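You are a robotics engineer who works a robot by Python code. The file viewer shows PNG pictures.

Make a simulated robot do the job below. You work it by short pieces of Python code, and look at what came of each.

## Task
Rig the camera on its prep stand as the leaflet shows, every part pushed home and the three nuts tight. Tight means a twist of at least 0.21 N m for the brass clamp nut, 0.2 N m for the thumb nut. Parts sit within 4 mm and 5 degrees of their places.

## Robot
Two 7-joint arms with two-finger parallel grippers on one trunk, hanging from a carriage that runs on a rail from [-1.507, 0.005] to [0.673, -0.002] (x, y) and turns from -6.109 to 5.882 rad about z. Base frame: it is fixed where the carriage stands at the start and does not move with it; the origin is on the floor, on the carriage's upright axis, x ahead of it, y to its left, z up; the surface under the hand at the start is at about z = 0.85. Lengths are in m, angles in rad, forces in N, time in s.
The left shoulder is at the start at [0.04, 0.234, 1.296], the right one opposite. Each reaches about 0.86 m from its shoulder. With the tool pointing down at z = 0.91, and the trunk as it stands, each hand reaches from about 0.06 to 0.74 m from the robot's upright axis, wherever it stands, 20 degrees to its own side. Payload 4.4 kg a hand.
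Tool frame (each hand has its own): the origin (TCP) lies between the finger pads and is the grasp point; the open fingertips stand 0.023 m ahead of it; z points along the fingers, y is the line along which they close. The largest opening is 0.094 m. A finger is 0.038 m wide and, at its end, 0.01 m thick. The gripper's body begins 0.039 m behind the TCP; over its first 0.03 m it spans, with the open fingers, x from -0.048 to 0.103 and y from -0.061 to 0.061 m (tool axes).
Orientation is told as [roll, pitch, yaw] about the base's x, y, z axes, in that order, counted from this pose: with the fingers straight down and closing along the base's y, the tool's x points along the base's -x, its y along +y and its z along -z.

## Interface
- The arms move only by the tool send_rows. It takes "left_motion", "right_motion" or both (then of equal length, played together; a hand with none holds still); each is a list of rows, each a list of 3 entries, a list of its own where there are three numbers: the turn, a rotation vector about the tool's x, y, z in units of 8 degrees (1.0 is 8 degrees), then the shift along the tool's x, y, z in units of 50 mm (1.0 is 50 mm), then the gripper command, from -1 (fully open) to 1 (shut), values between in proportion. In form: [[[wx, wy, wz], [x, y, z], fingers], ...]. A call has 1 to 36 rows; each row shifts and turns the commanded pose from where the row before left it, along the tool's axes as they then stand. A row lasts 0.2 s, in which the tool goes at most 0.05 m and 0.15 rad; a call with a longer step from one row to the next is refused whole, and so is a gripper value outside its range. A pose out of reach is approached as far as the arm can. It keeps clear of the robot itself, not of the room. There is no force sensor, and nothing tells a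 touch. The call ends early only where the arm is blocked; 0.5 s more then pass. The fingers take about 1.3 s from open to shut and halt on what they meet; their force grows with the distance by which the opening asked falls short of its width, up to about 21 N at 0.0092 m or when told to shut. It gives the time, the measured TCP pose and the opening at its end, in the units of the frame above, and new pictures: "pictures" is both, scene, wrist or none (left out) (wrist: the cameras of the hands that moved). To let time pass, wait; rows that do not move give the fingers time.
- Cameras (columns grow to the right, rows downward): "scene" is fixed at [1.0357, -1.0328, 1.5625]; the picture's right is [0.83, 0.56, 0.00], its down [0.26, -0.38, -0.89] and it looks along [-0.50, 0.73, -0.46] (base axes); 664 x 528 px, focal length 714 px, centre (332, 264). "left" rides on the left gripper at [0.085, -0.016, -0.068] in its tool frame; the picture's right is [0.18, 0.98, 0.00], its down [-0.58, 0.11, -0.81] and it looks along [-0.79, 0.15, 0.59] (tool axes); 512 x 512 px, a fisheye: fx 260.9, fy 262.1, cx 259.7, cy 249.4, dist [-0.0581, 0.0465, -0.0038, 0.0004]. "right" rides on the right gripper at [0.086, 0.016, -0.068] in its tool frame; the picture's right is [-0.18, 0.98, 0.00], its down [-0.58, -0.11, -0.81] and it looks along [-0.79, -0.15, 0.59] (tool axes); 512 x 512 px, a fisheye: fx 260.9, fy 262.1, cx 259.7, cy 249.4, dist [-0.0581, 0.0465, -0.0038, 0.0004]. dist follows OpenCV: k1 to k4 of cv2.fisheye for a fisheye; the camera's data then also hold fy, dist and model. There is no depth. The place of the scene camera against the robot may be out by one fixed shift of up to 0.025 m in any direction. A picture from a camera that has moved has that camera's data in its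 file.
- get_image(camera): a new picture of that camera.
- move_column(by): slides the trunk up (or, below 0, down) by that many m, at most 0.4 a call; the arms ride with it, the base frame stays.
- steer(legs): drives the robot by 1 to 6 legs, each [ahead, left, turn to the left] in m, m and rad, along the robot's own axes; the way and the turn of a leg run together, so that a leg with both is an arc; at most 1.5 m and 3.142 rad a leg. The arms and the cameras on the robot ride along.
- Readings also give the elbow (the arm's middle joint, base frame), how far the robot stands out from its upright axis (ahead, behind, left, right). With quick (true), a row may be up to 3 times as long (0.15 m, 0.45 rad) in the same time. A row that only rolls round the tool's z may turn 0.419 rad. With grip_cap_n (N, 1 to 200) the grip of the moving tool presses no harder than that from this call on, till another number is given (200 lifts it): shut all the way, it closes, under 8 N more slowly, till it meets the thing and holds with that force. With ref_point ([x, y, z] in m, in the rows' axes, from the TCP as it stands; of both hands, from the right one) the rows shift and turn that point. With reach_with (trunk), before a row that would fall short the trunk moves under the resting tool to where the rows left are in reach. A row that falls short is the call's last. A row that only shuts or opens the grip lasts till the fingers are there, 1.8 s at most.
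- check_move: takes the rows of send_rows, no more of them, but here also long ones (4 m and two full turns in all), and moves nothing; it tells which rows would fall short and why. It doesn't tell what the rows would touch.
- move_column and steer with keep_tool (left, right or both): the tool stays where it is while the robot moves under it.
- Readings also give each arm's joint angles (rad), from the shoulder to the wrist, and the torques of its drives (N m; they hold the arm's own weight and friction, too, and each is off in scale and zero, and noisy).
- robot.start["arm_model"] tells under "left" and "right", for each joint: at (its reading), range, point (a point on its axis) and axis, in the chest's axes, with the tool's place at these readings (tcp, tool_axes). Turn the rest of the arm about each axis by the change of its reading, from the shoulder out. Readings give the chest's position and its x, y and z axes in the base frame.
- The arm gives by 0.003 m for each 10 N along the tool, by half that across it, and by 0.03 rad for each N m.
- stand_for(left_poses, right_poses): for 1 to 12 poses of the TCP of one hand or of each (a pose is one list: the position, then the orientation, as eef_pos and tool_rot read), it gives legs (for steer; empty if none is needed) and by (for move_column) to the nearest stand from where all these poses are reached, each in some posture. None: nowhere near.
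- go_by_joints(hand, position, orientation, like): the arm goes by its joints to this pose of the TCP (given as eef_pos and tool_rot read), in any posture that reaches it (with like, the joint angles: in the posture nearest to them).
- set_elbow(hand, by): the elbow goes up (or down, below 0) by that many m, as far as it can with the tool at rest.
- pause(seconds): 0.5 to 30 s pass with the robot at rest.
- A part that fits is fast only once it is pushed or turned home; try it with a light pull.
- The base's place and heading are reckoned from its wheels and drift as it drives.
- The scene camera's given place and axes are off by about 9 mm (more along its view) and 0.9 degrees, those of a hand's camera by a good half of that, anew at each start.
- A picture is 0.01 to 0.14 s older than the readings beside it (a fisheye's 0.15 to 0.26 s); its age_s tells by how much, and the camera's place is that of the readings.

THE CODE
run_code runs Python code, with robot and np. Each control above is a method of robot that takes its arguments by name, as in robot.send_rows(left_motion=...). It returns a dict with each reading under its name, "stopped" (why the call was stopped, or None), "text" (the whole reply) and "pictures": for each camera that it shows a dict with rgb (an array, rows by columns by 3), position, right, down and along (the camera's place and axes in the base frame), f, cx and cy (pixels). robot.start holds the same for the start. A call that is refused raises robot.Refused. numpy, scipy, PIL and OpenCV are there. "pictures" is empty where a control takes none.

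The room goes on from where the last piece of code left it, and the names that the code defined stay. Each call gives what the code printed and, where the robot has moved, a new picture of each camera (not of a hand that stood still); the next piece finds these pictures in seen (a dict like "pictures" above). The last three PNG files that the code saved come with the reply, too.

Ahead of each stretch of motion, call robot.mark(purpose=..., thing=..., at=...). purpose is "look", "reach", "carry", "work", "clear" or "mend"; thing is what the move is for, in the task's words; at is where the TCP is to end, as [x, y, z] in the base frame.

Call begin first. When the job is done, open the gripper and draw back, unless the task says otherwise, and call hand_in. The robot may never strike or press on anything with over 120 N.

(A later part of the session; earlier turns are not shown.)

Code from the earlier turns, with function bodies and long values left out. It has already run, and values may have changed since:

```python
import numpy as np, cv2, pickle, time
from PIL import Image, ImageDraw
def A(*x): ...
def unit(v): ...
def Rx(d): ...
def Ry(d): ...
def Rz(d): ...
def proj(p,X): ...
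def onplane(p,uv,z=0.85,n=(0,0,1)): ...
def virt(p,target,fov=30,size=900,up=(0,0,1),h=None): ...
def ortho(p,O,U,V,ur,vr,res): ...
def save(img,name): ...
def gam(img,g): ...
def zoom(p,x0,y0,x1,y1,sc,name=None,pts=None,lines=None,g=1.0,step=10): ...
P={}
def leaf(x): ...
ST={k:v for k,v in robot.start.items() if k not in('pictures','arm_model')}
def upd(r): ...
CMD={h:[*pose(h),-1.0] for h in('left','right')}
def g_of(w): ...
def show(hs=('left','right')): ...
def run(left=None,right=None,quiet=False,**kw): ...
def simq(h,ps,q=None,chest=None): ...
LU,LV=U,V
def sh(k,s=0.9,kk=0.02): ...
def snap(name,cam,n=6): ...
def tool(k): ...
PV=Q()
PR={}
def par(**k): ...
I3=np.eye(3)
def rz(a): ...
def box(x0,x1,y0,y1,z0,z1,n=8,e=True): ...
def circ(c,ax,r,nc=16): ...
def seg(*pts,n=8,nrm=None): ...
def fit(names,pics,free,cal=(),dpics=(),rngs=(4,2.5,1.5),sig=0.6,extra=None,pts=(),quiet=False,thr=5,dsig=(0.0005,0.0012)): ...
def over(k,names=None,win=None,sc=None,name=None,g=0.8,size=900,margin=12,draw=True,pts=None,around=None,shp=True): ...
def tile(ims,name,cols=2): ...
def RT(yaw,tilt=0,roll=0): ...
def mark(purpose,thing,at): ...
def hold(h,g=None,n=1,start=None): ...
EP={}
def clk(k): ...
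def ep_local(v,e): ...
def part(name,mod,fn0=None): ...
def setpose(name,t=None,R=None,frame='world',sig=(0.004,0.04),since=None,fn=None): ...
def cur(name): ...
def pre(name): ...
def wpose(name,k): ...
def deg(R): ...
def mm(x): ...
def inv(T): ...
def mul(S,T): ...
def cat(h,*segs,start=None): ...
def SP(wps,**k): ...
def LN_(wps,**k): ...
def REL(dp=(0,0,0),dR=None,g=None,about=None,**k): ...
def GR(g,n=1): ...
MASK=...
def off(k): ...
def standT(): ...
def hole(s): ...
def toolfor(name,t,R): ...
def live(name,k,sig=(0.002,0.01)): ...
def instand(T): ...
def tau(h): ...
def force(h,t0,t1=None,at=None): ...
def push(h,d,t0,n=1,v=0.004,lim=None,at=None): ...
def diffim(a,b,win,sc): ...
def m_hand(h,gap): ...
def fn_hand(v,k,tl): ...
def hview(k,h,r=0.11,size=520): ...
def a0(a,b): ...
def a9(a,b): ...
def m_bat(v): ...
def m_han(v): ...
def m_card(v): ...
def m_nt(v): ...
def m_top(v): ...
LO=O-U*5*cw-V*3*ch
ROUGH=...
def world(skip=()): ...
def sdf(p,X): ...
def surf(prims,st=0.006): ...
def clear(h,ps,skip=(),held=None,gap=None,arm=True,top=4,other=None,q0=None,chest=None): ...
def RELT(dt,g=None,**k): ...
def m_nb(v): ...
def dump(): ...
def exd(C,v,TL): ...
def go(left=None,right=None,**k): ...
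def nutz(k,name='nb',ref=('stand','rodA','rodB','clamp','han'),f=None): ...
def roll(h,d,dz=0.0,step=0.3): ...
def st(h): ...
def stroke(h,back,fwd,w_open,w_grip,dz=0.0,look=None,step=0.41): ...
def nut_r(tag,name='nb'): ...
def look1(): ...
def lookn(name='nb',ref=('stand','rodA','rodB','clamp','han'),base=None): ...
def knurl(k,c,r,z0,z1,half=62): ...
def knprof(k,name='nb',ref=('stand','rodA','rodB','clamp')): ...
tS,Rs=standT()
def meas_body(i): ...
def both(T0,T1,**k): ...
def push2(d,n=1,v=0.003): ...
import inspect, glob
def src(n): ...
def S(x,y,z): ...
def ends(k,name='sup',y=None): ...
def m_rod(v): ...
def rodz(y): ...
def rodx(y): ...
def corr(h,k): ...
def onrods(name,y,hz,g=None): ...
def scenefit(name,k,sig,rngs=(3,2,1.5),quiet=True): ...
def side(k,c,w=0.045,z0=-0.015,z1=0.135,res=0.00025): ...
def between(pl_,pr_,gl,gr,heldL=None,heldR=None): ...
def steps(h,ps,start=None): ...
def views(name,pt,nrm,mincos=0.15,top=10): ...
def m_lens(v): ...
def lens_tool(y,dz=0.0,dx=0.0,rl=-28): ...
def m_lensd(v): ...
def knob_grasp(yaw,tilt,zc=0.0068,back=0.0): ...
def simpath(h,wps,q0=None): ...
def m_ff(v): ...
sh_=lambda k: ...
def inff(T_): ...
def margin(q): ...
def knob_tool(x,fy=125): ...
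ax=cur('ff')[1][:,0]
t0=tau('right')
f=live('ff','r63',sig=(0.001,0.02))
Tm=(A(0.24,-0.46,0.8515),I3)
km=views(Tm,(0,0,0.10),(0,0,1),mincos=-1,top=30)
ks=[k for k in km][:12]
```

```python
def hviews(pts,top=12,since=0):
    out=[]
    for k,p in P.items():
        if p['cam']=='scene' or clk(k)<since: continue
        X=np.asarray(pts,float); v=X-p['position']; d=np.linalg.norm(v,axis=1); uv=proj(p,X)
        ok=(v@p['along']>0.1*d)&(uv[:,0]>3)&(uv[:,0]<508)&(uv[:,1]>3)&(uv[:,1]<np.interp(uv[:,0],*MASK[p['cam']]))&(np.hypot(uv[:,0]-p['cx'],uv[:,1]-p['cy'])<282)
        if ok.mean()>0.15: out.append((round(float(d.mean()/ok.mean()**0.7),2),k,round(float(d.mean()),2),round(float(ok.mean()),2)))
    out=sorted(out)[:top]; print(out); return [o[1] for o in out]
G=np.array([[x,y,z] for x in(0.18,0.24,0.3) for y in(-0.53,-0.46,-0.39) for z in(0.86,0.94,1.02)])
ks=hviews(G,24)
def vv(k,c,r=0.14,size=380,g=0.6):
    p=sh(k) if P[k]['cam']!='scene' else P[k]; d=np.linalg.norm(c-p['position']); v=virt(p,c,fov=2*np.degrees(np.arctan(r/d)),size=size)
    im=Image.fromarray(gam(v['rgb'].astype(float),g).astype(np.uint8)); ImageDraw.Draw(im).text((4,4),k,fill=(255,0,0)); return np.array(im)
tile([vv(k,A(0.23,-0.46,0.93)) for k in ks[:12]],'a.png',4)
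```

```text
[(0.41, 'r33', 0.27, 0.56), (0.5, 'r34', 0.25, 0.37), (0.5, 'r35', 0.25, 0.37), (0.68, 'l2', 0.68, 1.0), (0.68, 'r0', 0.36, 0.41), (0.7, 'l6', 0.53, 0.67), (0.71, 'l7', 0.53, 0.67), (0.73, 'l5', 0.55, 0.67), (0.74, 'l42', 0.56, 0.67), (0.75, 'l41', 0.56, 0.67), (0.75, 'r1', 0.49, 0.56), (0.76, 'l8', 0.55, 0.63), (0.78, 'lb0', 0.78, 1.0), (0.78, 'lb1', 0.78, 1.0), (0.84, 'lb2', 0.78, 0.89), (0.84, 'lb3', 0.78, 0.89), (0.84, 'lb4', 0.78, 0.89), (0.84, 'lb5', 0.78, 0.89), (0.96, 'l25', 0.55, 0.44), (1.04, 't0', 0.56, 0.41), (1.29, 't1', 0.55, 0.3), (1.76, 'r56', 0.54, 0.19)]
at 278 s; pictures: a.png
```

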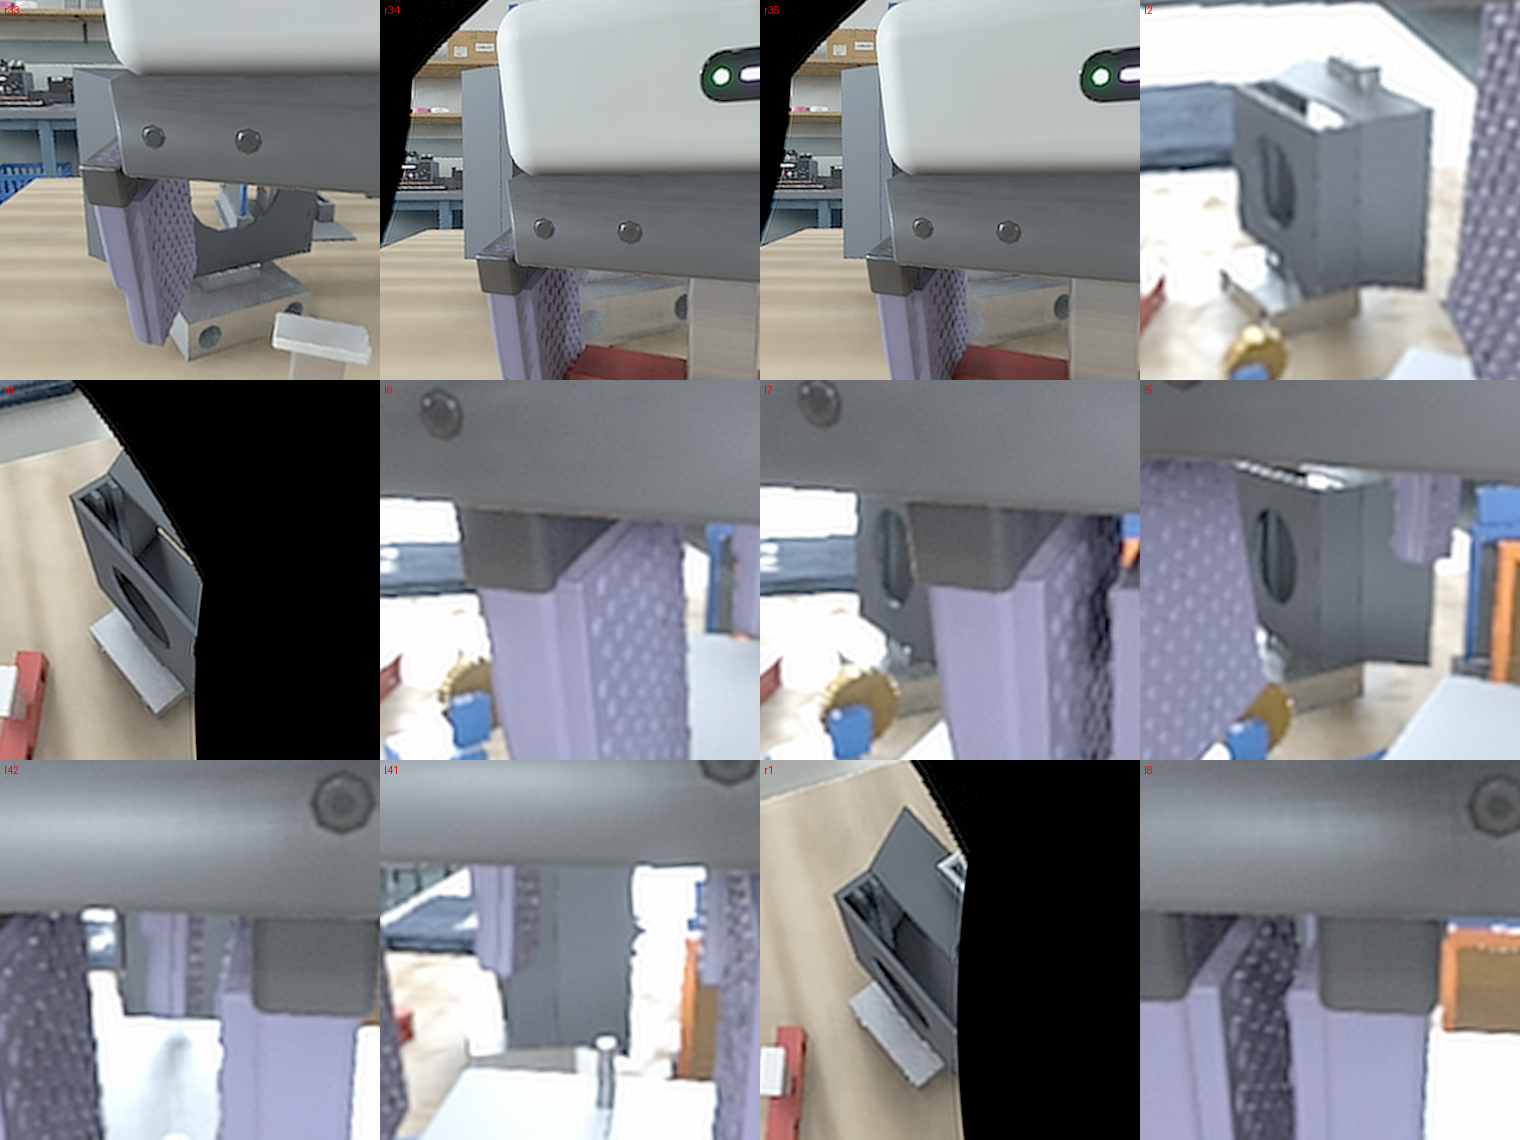

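```python
a_=onplane(P['s32'],(145.8,418.7),0.8515); b_=onplane(P['s32'],(169.7,372.5),0.876); c_=onplane(P['s32'],(104.5,411),0.8515); print(a_,b_,c_)
u=unit((a_-b_)*A(1,1,0))
o=(a_+b_)/2
par(mx=(o[0],0.01),my=(o[1],0.01),ma=(np.arctan2(u[1],u[0]),0.1),m_bw=(0.044,0.001),m_bl=(0.07,0.01),m_bh=(0.0245,0.001),m_a=(0.025,0.01),m_d=(0.03,0.01),m_w=(0.062,0.01),m_z0=(0.035,0.01),m_z1=(0.16,0.01),
    m_f=(0.11,0.02),m_fw=(0.08,0.02),m_fz1=(0.165,0.02),m_fz0=(0.03,0.02),m_hr=(0.033,0.004),m_hz=(0.0965,0.003),m_sw=(0.024,0.005),m_sy=(0.09,0.02),m_sd=(0.007,0.003),m_sz1=(0.18,0.01),m_sz0=(0.163,0.01))
def MT(v): return A(v.mx,v.my,0.8515),rz(v.ma)
def mp(f): return lambda v,tl:(lambda T_:T_[0]+T_[1]@A(*f(v)))(MT(v))
PT=[(lambda v:(v.m_bw,0,0),(145.8,418.7)),(lambda v:(v.m_bw,0,v.m_bh),(144.2,406.3)),(lambda v:(-v.m_bw,0,v.m_bh),(169.7,372.5)),(lambda v:(v.m_bw,-v.m_bl,0),(104.5,411)),
 (lambda v:(v.m_w,-v.m_a,v.m_z1),(112.8,338.7)),(lambda v:(-v.m_w,-v.m_a,v.m_z1),(152.5,296.8)),(lambda v:(v.m_w,-v.m_a,v.m_z0),(123.3,403.3)),(lambda v:(-v.m_w,-v.m_a,v.m_z0),(159.8,357)),
 (lambda v:(v.m_w,-v.m_a-v.m_d,v.m_z1),(93.3,336.7)),(lambda v:(-v.m_w,-v.m_a-v.m_d,v.m_z1),(135.3,294.5)),(lambda v:(v.m_w,-v.m_a-v.m_d,v.m_z0),(104.2,402)),
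 (lambda v:(v.m_fw,-v.m_f,v.m_fz1),(56.7,334.5)),(lambda v:(-v.m_fw,-v.m_f,v.m_fz1),(115,280.7)),(lambda v:(v.m_fw,-v.m_f,v.m_fz0),(72,408.7)),
 (lambda v:(v.m_sw,-v.m_sy-v.m_sd,v.m_sz1),(78,304.7)),(lambda v:(v.m_sw,-v.m_sy+v.m_sd,v.m_sz1),(87.2,306.3)),(lambda v:(-v.m_sw,-v.m_sy+v.m_sd,v.m_sz1),(105.3,290.3)),(lambda v:(-v.m_sw,-v.m_sy-v.m_sd,v.m_sz1),(96.7,289.7)),(lambda v:(v.m_sw,-v.m_sy+v.m_sd,v.m_sz0),(88.3,316.3))]
fit([],[],['mx','my','ma','m_*'],pts=[('s32',mp(f),A(*uv),0.7) for f,uv in PT],rngs=(2,))
def m_mb(v):
    y1=-v.m_a-v.m_d; L=[box(-v.m_bw,v.m_bw,-v.m_bl,0,0,v.m_bh,n=8),box(-v.m_w,v.m_w,y1,-v.m_a,v.m_z0,v.m_z1,n=12),circ((0,-v.m_a+1e-4,v.m_hz),'y',v.m_hr,nc=24),box(-v.m_sw,v.m_sw,-v.m_sy-v.m_sd,-v.m_sy+v.m_sd,v.m_sz0,v.m_sz1,n=5),
       box(-v.m_w+0.001,v.m_w-0.001,-v.m_f+0.001,y1,v.m_z0+0.001,v.m_z1-0.001,e=False)]+[circ((s*0.03,1e-4,0.0125),'y',0.0075) for s in(-1,1)]
    L.append(seg((v.m_w,y1,v.m_z1),(v.m_fw,-v.m_f,v.m_fz1),(-v.m_fw,-v.m_f,v.m_fz1),(-v.m_w,y1,v.m_z1),n=10))
    for s in(-1,1): L.append(seg((s*v.m_w,y1,v.m_z0),(s*v.m_fw,-v.m_f,v.m_fz0),(s*v.m_fw,-v.m_f,v.m_fz1),n=10))
    return L
part('mb',m_mb,MT)
tile([over('s32',['mb'],size=520),over('r1',['mb'],size=520),over('r33',['mb'],size=520),over('l2',['mb'],size=520),over('r0',['mb'],size=520),over('l5',['mb'],size=520)],'a.png',3)
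```

```text
[ 0.313  -0.4662  0.8515] [ 0.2832 -0.3829  0.876 ] [ 0.2459 -0.4899  0.8515]
mx=298.2(1.0) my=-424.5(0.9) ma=-1224.2(6.2) m_bw=44.1(0.7) m_bl=71.2(1.4) m_bh=24.4(0.8) m_a=23.6(1.0) m_d=30.3(0.9) m_w=62.1(0.6) m_z0=37.9(1.2) m_z1=154.2(1.0) m_f=99.0(1.2) m_fw=81.7(1.0) m_fz1=162.2(1.2) m_fz0=29.0(1.9) m_hr=33.0(4.0) m_hz=96.5(3.0) m_sw=25.1(0.7) m_sy=89.1(1.0) m_sd=7.2(0.5) m_sz1=178.3(1.0) m_sz0=161.6(1.5)
n {} rms 0.48
at 278 s; pictures: a.png
```

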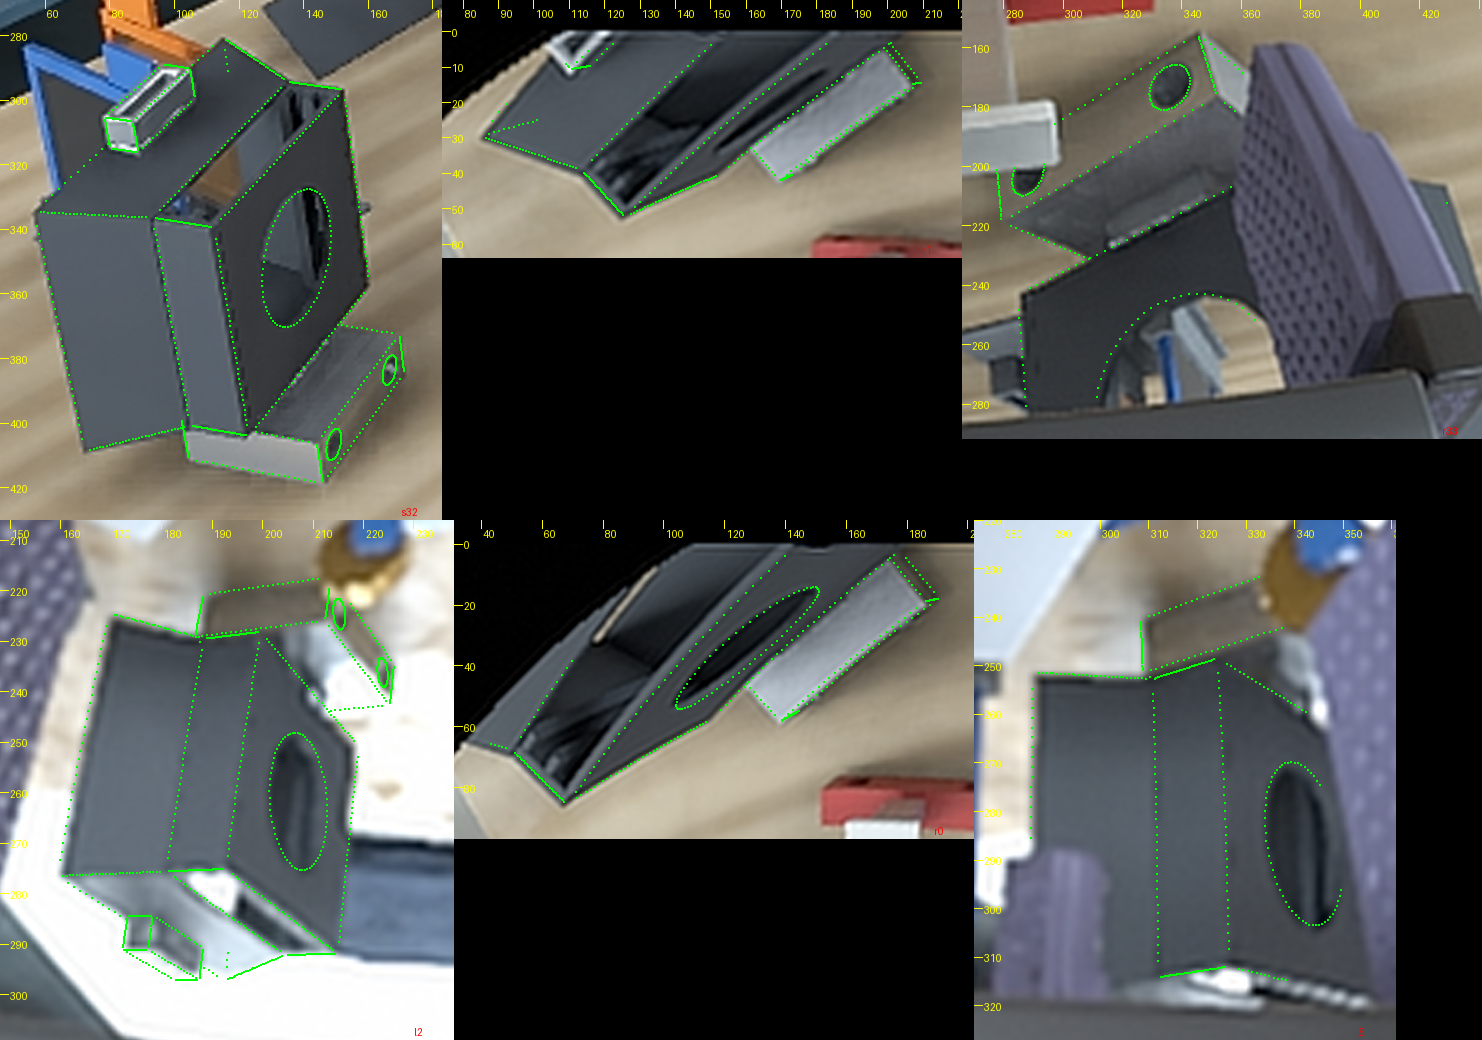

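```python
for n in list(PV):
    if n.startswith('m_') or n in('mx','my','ma'): PR[n]=(PV[n],0.002 if n!='ma' else 0.02)
fit(['mb'],['s32','s1','r33','r0','r1','l2','l5'],['mx','my','ma','m_*'],dpics=['r0','r1','l2','l5','r33'],rngs=(2.5,1.5),dsig=(0.001,0.003))
del ROUGH['matte']
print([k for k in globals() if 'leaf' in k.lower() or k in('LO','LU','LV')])
tile([over('l3',['sup'],win=(0,0,512,330),size=1000,draw=False,g=1.2)],'a.png'); tile([over('l4',['sup'],win=(0,0,512,330),size=1000,draw=False,g=1.2)],'b.png')
```

```text
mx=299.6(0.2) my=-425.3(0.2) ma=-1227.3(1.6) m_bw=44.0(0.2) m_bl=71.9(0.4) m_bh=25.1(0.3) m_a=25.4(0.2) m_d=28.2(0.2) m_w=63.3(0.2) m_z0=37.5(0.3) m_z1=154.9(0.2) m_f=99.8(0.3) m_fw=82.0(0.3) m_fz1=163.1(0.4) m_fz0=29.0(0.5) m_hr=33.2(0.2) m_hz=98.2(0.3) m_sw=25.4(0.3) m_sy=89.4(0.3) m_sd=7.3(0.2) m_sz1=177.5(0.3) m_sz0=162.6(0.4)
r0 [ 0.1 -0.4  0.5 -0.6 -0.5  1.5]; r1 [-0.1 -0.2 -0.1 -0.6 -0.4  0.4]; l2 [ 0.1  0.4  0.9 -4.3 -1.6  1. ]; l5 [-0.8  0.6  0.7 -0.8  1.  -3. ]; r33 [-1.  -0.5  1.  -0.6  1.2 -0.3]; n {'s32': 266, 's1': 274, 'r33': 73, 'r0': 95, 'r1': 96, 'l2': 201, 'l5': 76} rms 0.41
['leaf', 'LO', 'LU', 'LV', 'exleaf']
at 278 s; pictures: a.png, b.png
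```

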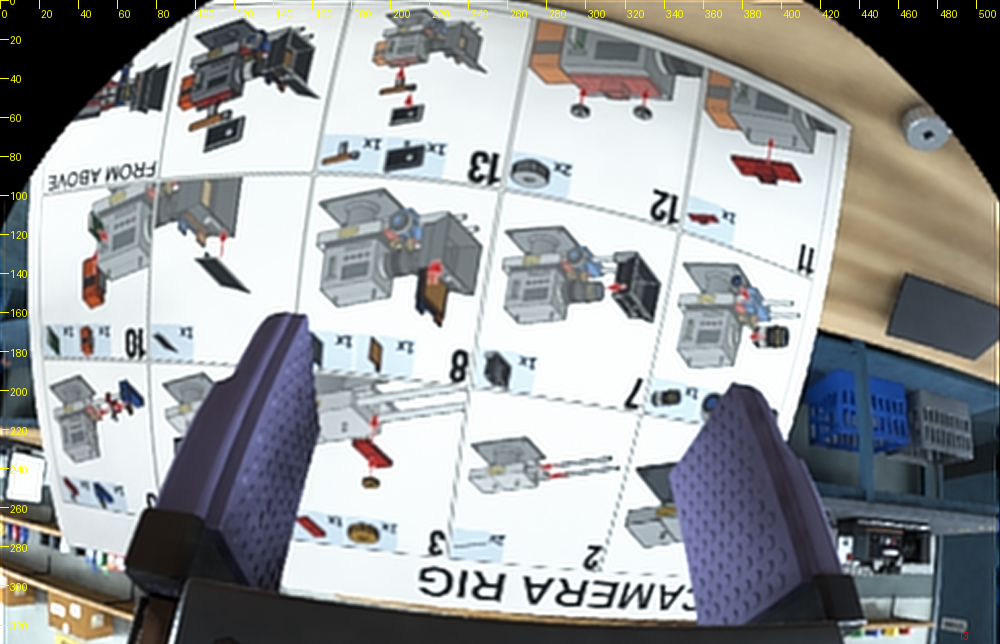

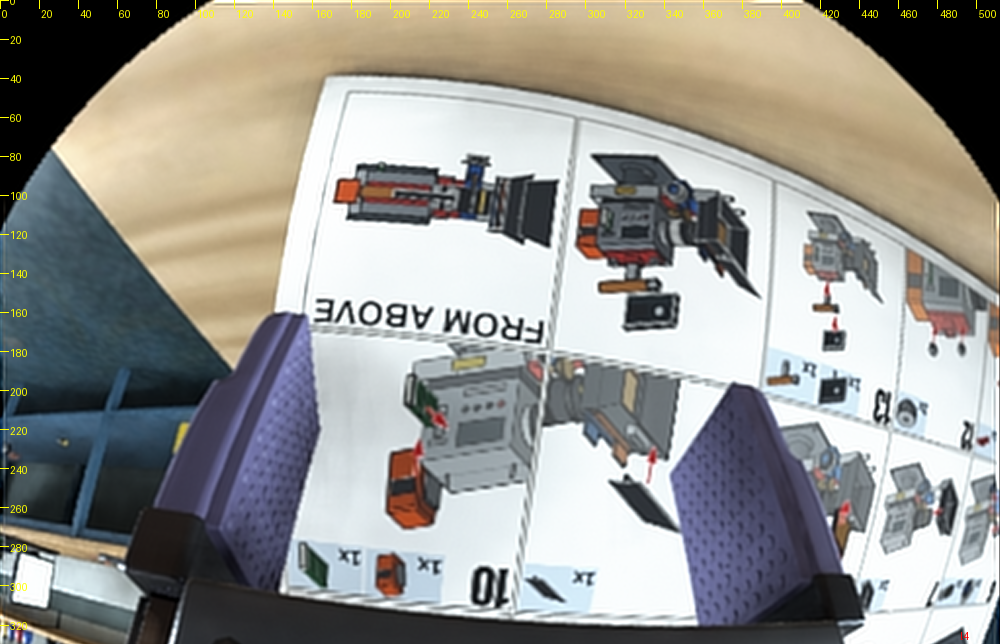

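```python
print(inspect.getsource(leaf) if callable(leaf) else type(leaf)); print(LO,LU,LV)
p=sh('l4',1.0,0.015)
def lf(k,uv0,w,h,res):
    p=sh(k,1.0,0.015); n=np.cross(LU,LV); c=onplane(p,uv0,LO@n,n); return ortho(p,c,LU,LV,(-w,w),(-h,h),res)
ims=[lf('l4',(228,100),0.04,0.022,0.00006),lf('l4',(340,125),0.04,0.035,0.0001),lf('l4',(315,235),0.03,0.035,0.0001)]
save(ims[0],'a.png'); tile(ims[1:],'b.png')
```

```text
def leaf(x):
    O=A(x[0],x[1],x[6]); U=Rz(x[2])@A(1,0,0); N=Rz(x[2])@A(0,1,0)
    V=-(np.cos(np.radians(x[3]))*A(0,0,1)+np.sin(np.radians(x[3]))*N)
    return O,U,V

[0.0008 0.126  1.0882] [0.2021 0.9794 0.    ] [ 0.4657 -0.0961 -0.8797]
at 278 s; pictures: a.png, b.png
```

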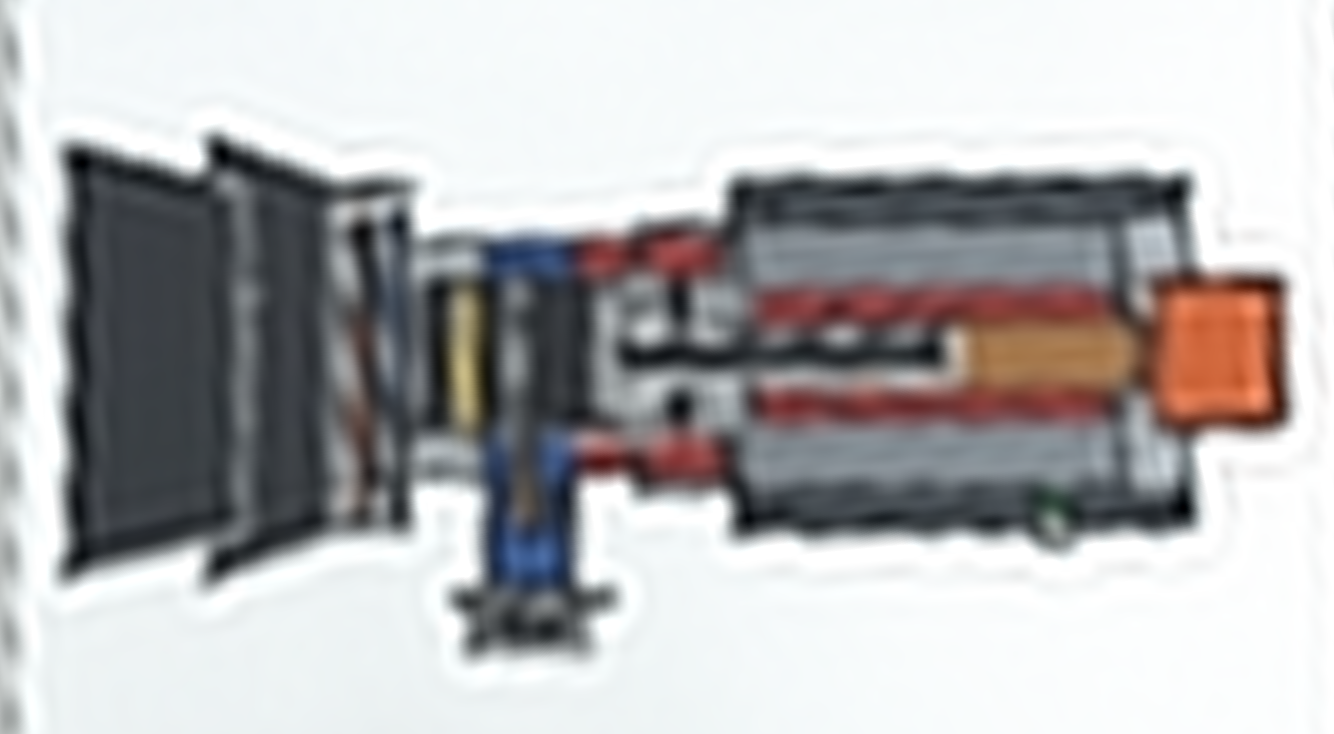

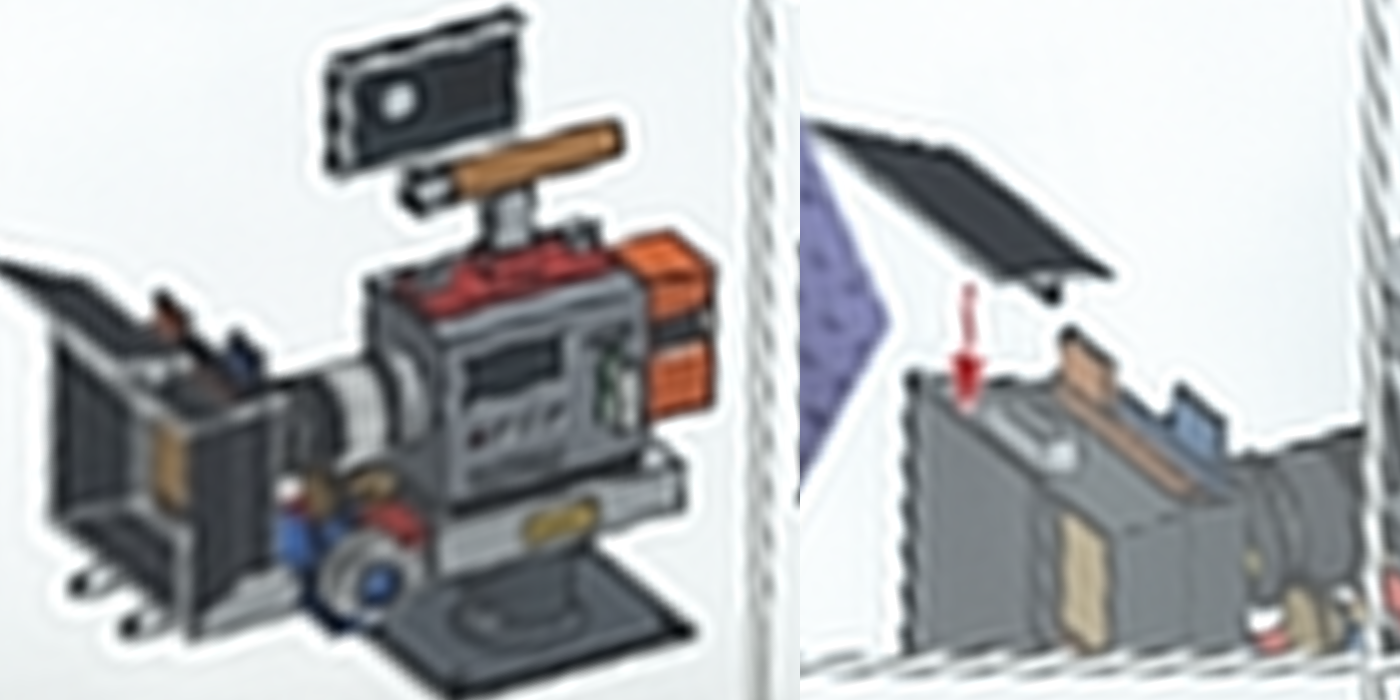

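```python
setpose('ff',S(0,-71.8,80.6),Rs@Rz(0.8)@Ry(0.9),sig=((0.0005,0.0005,0.0005),0.01),since=ST['clock']+0.01)
setpose('knob',since=ST['clock']+0.01,fn=lambda v:mul(ep_local(v,EP['ff'][-1]),(A(0.0836,0,v.g_sz),Ry(90))))
tM,RM=cur('mb'); yM=deg(RM)[2]
gM=tM+RM@A(0,-PV.m_a-0.0016,0.152); RGm=RT(yM+180); hovM=gM+A(0,0,0.068)
p0=cat('right',REL(-ax*0.006,v=0.007),GR(g_of(0.058)))
sft=A(0.2197,-0.001,0)
p1=cat('right',REL(ax*0.024+A(0,0,0.002),v=0.013),SP([(A(0.465,-0.07,1.01),Ry(65)@RT(122),None),(A(0.49,-0.25,1.07),Ry(25)@RT(115),g_of(0.016)),(hovM+sft,RGm,None)],v=0.045,wv=0.135),start=p0[-1])
clear('right',p0[1:]+p1,top=5); qs=simq('right',p1); print(len(p1),steps('right',p1,p0[-1]),min(margin(q) for q,e in qs))
ch0=(np.array(ST['chest position'])-sft,np.array(ST['chest axes']).T)
clear('right',[(hovM+sft*s,RGm,g_of(0.016)) for s in(1,0.5,0)],arm=False,top=3)
clear('right',[(hovM,RGm,g_of(0.014)),(gM,RGm,g_of(0.014))],chest=ch0,q0=qs[-1][0],skip=('mb',),top=3)
Tin=mul(inv((gM,RGm)),cur('mb'))
clear('right',[(*mul((S(0,y,81.3),Rs),inv(Tin)),g_of(0.014)) for y in(-220,-150,-89)],chest=ch0,q0=qs[-1][0],skip=('mb',),top=4)
```

```text
right [('knob/hand', 0.6, 0), ('ff/hand', 5.7, 0), ('han/hand', 26.2, 0), ('stand/hand', 40.2, 0), ('sup/hand', 44.9, 0)] ik 0.0 [ 1.28  1.46 -2.14  2.12  1.   -0.89 -1.04]
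15 [0.135 0.045] 0.18
right [('mb/hand', 41.0, 2), ('filters/hand', 111.1, 2), ('rests/hand', 176.5, 0)] ik 0 
right [('filters/hand', 81.1, 1), ('table/hand', 129.5, 1), ('filters/arm', 159.0, 1)] ik 0.0 [ 1.14  1.32 -2.16  1.96  0.91 -0.73 -0.93]
right [('lens/hand', 3.6, 2), ('ff/hand', 48.0, 2), ('sup/hand', 76.8, 2), ('body/hand', 80.6, 2)] ik 0.0 [ 1.27  0.42 -2.05  2.14  0.98 -1.25 -1.25]
at 278 s; pictures: none, as the robot has not moved
```

```python
mark('clear','focus knob',p1[1][0])
run(right=p0,quiet=True)
mark('reach','matte box',gM)
r=run(right=p1,quiet=True)
if not r['stopped']:
    cb=np.array(ST['chest position'])
    r=robot.steer(legs=[[-0.22,0,0]]); upd(r); print(r['stopped'],ST['robot x, y, heading'],ST['chest position'])
    d_=np.array(ST['chest position'])-cb; print(mm(d_))
    for h in CMD: CMD[h][0]=CMD[h][0]-sft
    show()
    snap('r64','right',5); snap('s42','scene',6); snap('l48','left',5)
    fit(['mb'],['r64'],[],dpics=['r64'],rngs=(8,4,2),dsig=(0.004,0.006))
    fit(['bat','han','stand','top'],['l48'],[],dpics=['l48'],rngs=(8,4,2),dsig=(0.004,0.006))
    print(mm(corr('right','r64')[0]),deg(corr('right','r64')[1]),mm(corr('left','l48')[0]))
    tile([over('r64',['mb'],win=(60,0,460,300),size=900),over('s42',['knob','ff'],around=(S(60,-70,130),0.09),size=600,draw=False)],'a.png')
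```

```text
None [0.0021, -0.0029, -0.003] [0.0008, 0.0002, 1.4851]
[-218.9    1.    -0.7]
left pos [0.5052 0.368  1.0136] err mm [ 1.1 -2.   1.1] deg [0.06 0.18 0.24] gap 0.0794 
   q [0.738, 0.867, -1.197, 1.461, 0.99, -1.225, -1.684] tau [16.08, 8.62, 10.4, 2.09, -0.16, 0.14, 0.01] elbow [0.2301, 0.5025, 1.2944]
right pos [ 0.2727 -0.4362  1.0722] err mm [-1.5 -1.9  0.7] deg [ 0.12  0.17 -0.13] gap 0.0161 
   q [1.292, 1.468, -2.149, 2.126, 1.002, -0.894, -1.044] tau [7.36, 5.21, 5.15, 1.82, 0.03, -0.04, 0.0] elbow [0.0965, -0.6053, 1.4514]

r64 [ 1.2  1.  -0.3  2.4 -1.2 -0.5]; n {'r64': 160} rms 0.44

l48 [ 2.1  1.8  2.4 -1.7 -8.2  0.8]; n {'l48': 225} rms 0.65
[-0.6  0.   0.6] [ 0.23  0.11 -0.18] [3.5 0.4 4.2]
at 285 s; pictures: scene, right, left, a.png
```

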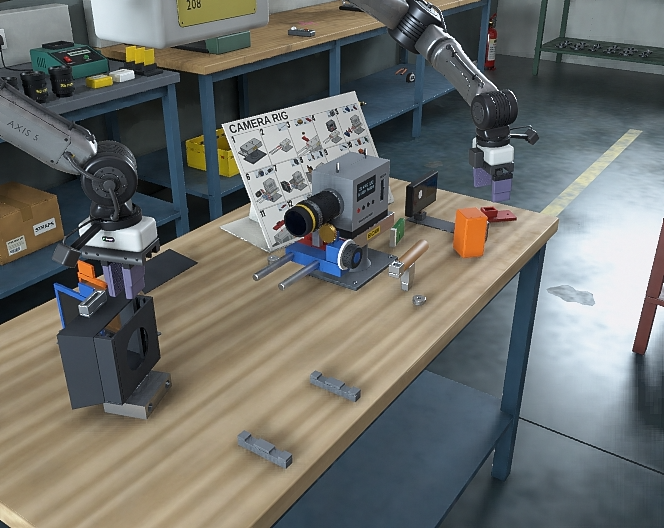

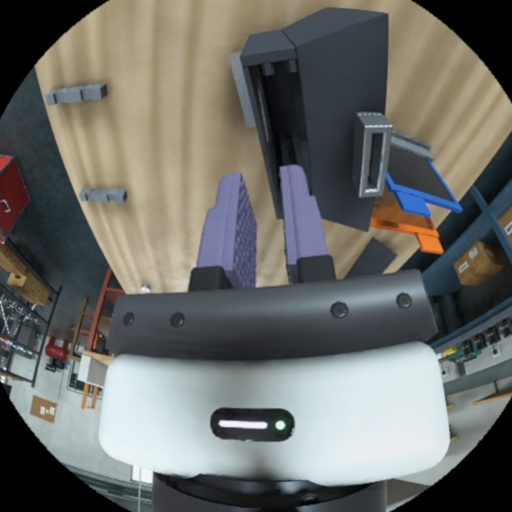

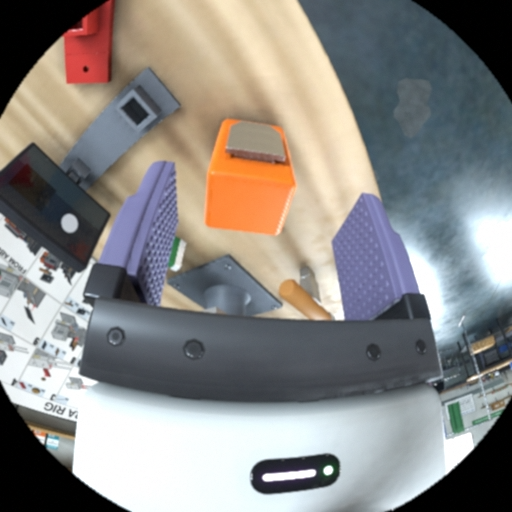

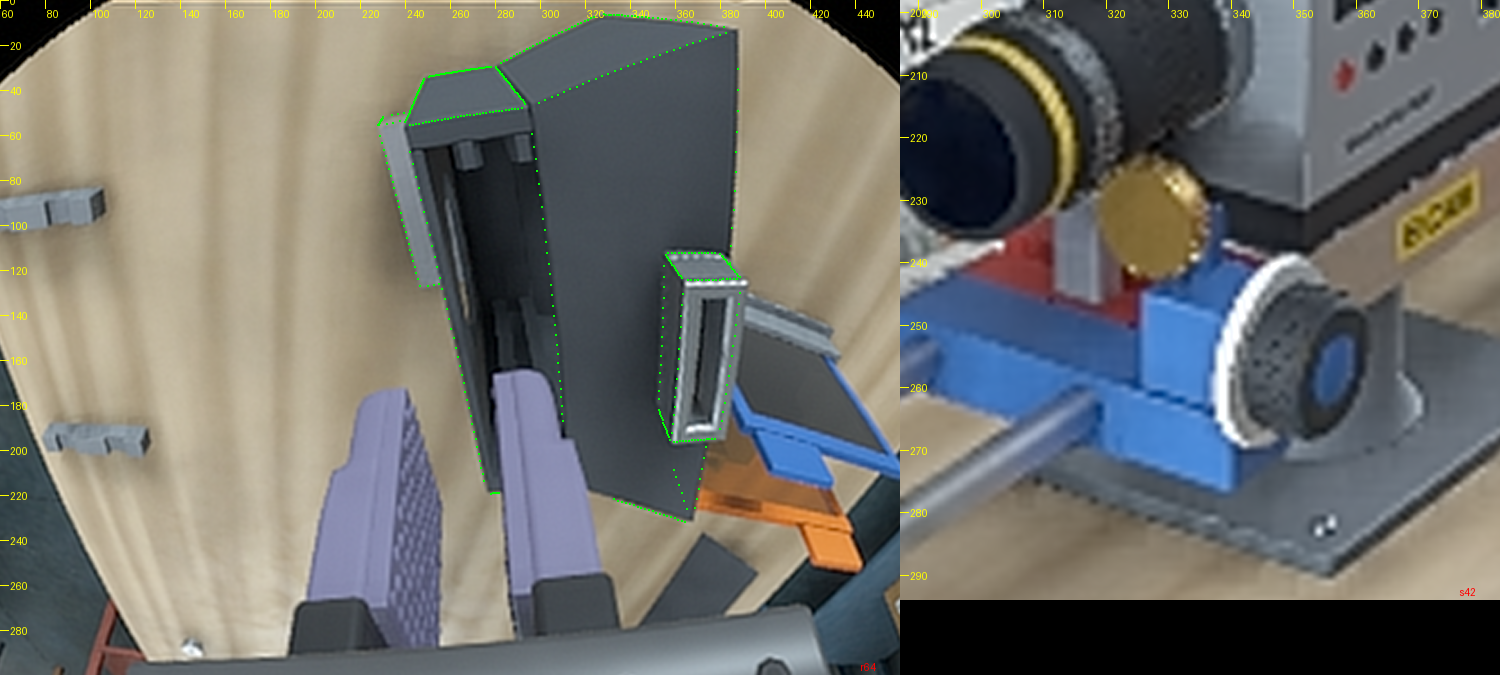

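```python
def orth(k,T_,O,U,V,ur,vr,res,g=0.5,tick=0.005,shp=True):
    """rectified view of a plane of a part; O,U,V in the part's frame; labels in mm along U and V"""
    p=sh(k) if (P[k]['cam']!='scene' and shp) else P[k]; t,R=T_
    im=Image.fromarray(gam(ortho(p,t+R@np.asarray(O,float),R@np.asarray(U,float),R@np.asarray(V,float),ur,vr,res).astype(float),g).astype(np.uint8)); d=ImageDraw.Draw(im)
    for u in np.arange(np.ceil(ur[0]/tick)*tick,ur[1],tick): x=(u-ur[0])/res; d.line([(x,0),(x,8)],fill=(255,0,0)); d.text((x+2,8),str(int(round(u*1000))),fill=(255,0,0))
    for v in np.arange(np.ceil(vr[0]/tick)*tick,vr[1],tick): y=(v-vr[0])/res; d.line([(0,y),(8,y)],fill=(255,0,0)); d.text((10,y-5),str(int(round(v*1000))),fill=(255,0,0))
    d.text((im.width-30,im.height-14),k,fill=(255,0,0)); return np.array(im)
Tm=cur('mb')
tile([orth('r64',Tm,(0,0,PV.m_z1),(1,0,0),(0,-1,0),(0.02,0.07),(0.02,0.06),0.00007),orth('r64',Tm,(0,0,PV.m_sz1),(1,0,0),(0,-1,0),(-0.03,0.03),(0.075,0.105),0.00008,g=0.8)],'a.png')
```

```text
at 285 s; pictures: a.png
```

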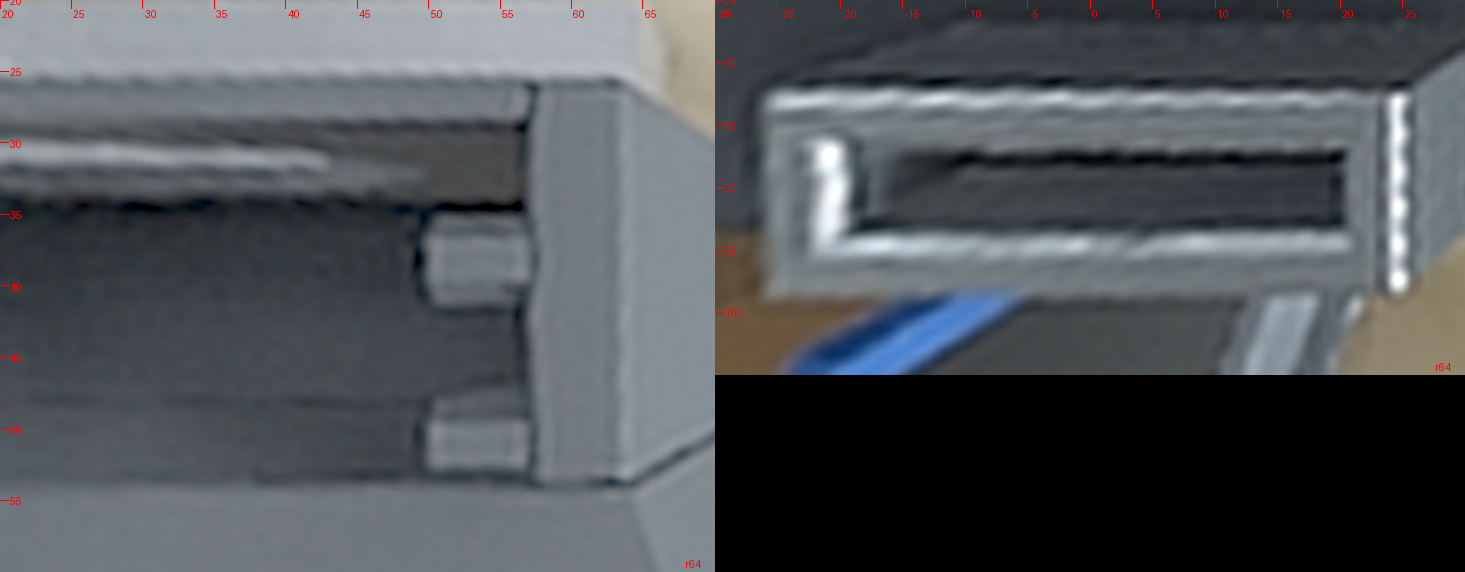

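```python
dT,dR=corr('right','r64')
g2=gM-dT
r=run(right=cat('right',LN_([(g2+A(0,0,0.03),RGm,None,0.02),(g2,RGm,None,0.015)])),quiet=True); t0=tau('right'); st('right')
if not r['stopped']:
    run(right=hold('right',1.0)); snap('r65','right',4)
    fit(['mb'],['r65'],[],dpics=['r65'],rngs=(6,3,2),dsig=(0.002,0.006))
    f=setpose('mb',*mul(inv(tool('r65')),cur('mb')),frame='right',sig=(0.001,0.015),since=clk('r65'))
    fit(['mb'],['r65'],[f],rngs=(3,2)); print(mm(cur('mb')[0]),deg(RT(180).T@Rz(0)@I3 if False else RT(180)@cur('mb')[1]))
    t0=tau('right')
    go(right=cat('right',REL((0,0,0.016),v=0.008)),quiet=True); st('right'); snap('r66','right',4); snap('s43','scene',4)
    fit(['mb'],['r66'],[f],rngs=(6,3,2)); print(mm(cur('mb')[0]),deg(RT(180)@cur('mb')[1]))
    tile([over('r65',['mb'],win=(60,0,480,300),size=740),over('r66',['mb'],win=(60,0,480,300),size=740)],'a.png')
```

```text
z [ 272.7 -436.1 1001. ] err [-2.1 -1.7 -1.9] [ 0.12  0.17 -0.13] F [0. 0. 0.] q7 -0.939 tau7 -0.02 gap 0.0161 t 286.9
t 287.9 chest [0.0013, 0.0007, 1.4815]
right pos [ 0.273  -0.4362  1.0011] err mm [-1.8 -1.8 -1.8] deg [ 0.16  0.06 -0.13] gap 0.0027 
   q [1.131, 1.318, -2.154, 1.957, 0.908, -0.737, -0.937] tau [7.64, 6.64, 4.6, 2.88, 0.16, -0.04, 0.08] elbow [0.1383, -0.592, 1.4171]

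r65 [ 0.6  0.8 -1.1  0.3 -1.3  6.2]; n {'r65': 128} rms 0.56
mb1_x=0.3(0.2) mb1_y=-0.3(0.3) mb1_z=-0.4(0.2) mb1_rx=1.0(1.7) mb1_ry=0.1(1.0) mb1_rz=3.9(1.7)
n {'r65': 125} rms 0.5
[  1.8 -27.  148.6] [ 0.06 -0.17 -0.48]
z [ 274.1 -434.5 1019.1] err [-0.7 -0.1  0.2] [ 0.31 -0.01 -0.13] F [-1.7  1.3 -0.8] q7 -0.97 tau7 0.03 gap 0.0027 t 288.9
mb1_x=0.4(0.2) mb1_y=-0.9(0.2) mb1_z=-0.6(0.2) mb1_rx=5.0(1.5) mb1_ry=-0.0(0.9) mb1_rz=6.3(1.6)
n {'r66': 126} rms 0.49
[  1.9 -27.6 148.3] [ 0.29 -0.17 -0.62]
at 289 s; pictures: scene, right, a.png
```

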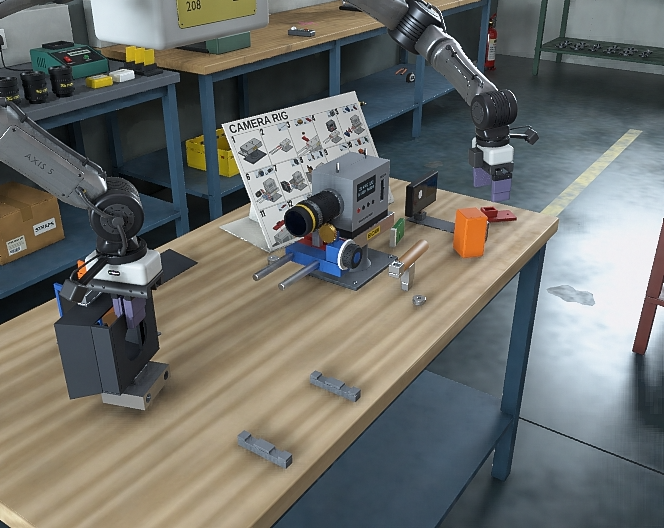

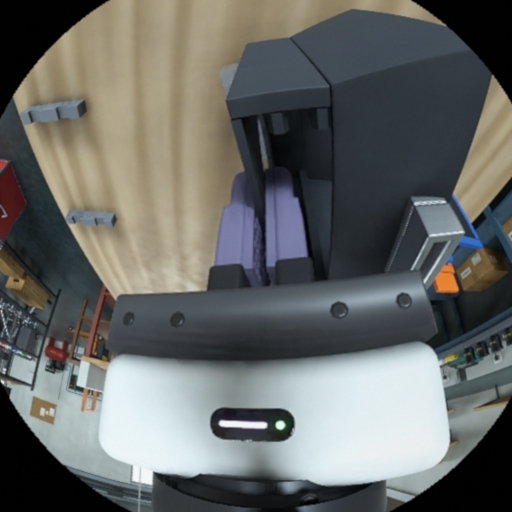

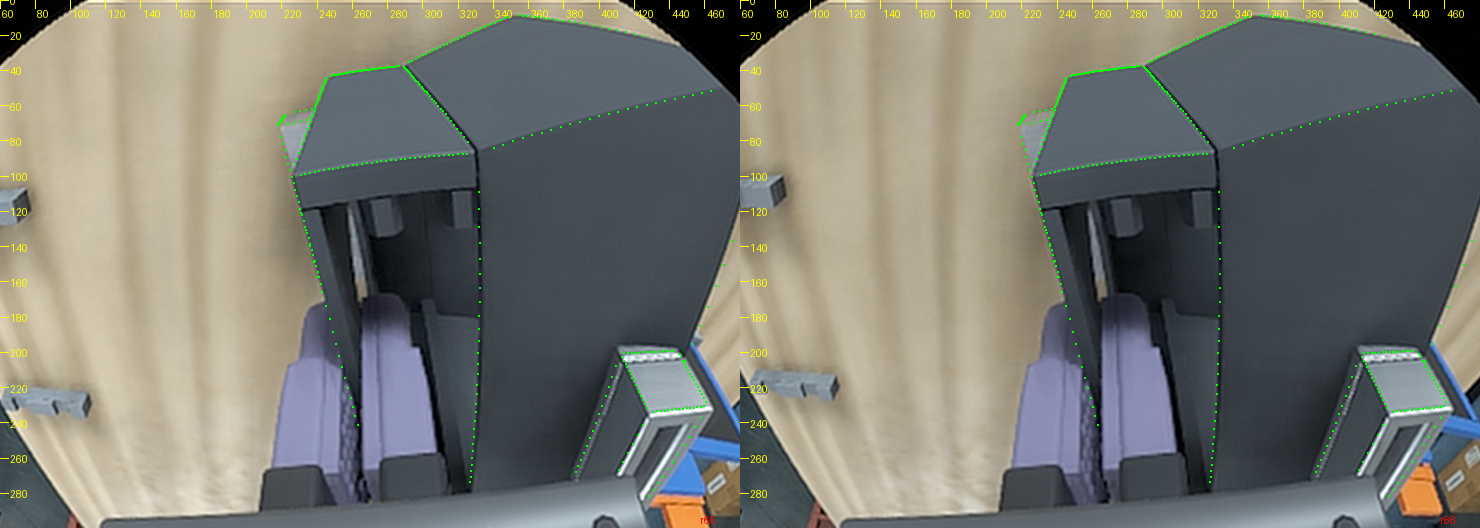

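```python
tg,Rg=toolfor('mb',S(0.2,-215,93.0-12.5),Rs@Rx(0.3))
dT,dR=corr('right','r65'); dT=dT+A(0,0,0.016); print(mm(dT))
ps=cat('right',SP([(A(0.30,-0.42,1.06),RT(118),None),(A(0.308,-0.30,1.085),RT(165),None),(tg+A(0,-0.03,0.003),Rg,None),(tg,Rg,None)],v=0.035,wv=0.12))
clear('right',ps,held='mb',gap=0.003,top=5); print(len(ps),steps('right',ps),mm(tg))
```

```text
[-0.7  1.  -2.4]
right [('rodB/held', 16.6, 11), ('rodA/held', 17.0, 11), ('table/held', 45.0, 0), ('filters/held', 50.1, 0), ('lens/hand', 103.3, 11)] ik 0.0 [ 1.28  0.81 -2.11  2.26  0.9  -1.17 -1.49]
12 [0.12  0.032] [ 301.8 -192.9 1080.4]
at 289 s; pictures: none, as the robot has not moved
```

```python
mark('carry','matte box',tg)
go(right=ps)
snap('r67','right',5); snap('s44','scene',6)
fit(['mb'],['r67'],[pre('mb')],rngs=(4,2)); print(mm(cur('mb')[0]),deg(RT(180)@cur('mb')[1]))
fit(['stand','body','clamp','nb','rodA','rodB','sup','ff','lens','knob'],['r67'],[],dpics=['r67'],rngs=(6,3,2),dsig=(0.003,0.006))
ends('r67','mb')
for sg in((1e-4,1e-4,0.004),(0.002,0.001,0.004)):
    T1=instand(scenefit('mb','s44',(sg,0.005))); print('scene',mm(T1[0]),deg(T1[1]))
T1=instand(mul(tuple(CMD['right'][:2]),cur('mb'))); print('cmd',mm(T1[0]),deg(T1[1]))
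tile([over('r67',['mb','rodA','rodB','ff','lens','sup','knob','stand','body'],win=(0,0,380,300),size=860),over('s44',['mb','rodA','rodB'],around=(S(0,-230,140),0.12),size=640)],'a.png')
```

```text
t 291.9 chest [0.0011, 0.0011, 1.482]
right pos [ 0.3027 -0.1927  1.0831] err mm [0.9 0.2 2.7] deg [ 0.33  0.24 -0.3 ] gap 0.0027 
   q [1.265, 0.817, -2.084, 2.262, 0.904, -1.18, -1.508] tau [15.44, 3.24, 6.37, 4.41, 0.03, -0.11, 0.0] elbow [0.301, -0.4892, 1.3866]
mb1_x=0.4(0.2) mb1_y=-0.3(0.3) mb1_z=-1.0(0.2) mb1_rx=2.4(1.7) mb1_ry=-3.3(1.2) mb1_rz=8.7(1.8)
n {'r67': 117} rms 0.47
[  1.9 -27.1 148. ] [ 0.14  0.02 -0.75]

r67 [-0.6  1.7 -0.5 -1.4  1.3 -2.2]; n {'r67': 415} rms 0.63
rodA end stand [ -29.8 -200.3   93.3] in part [-28.5  12.8   9.4]
rodB end stand [  30.2 -200.7   93.3] in part [31.5 13.  10. ]
part stand [  -1.5 -213.3   83.5] [ 0.39  0.53 -0.55]
scene [  -1.5 -213.3   81.5] [ 0.61  0.39 -0.43]
scene [  -1.9 -213.8   81.5] [ 0.5   0.45 -0.22]
cmd [   0.2 -215.6   80.8] [ 0.15  0.19 -0.13]
at 292 s; pictures: scene, right, a.png
```

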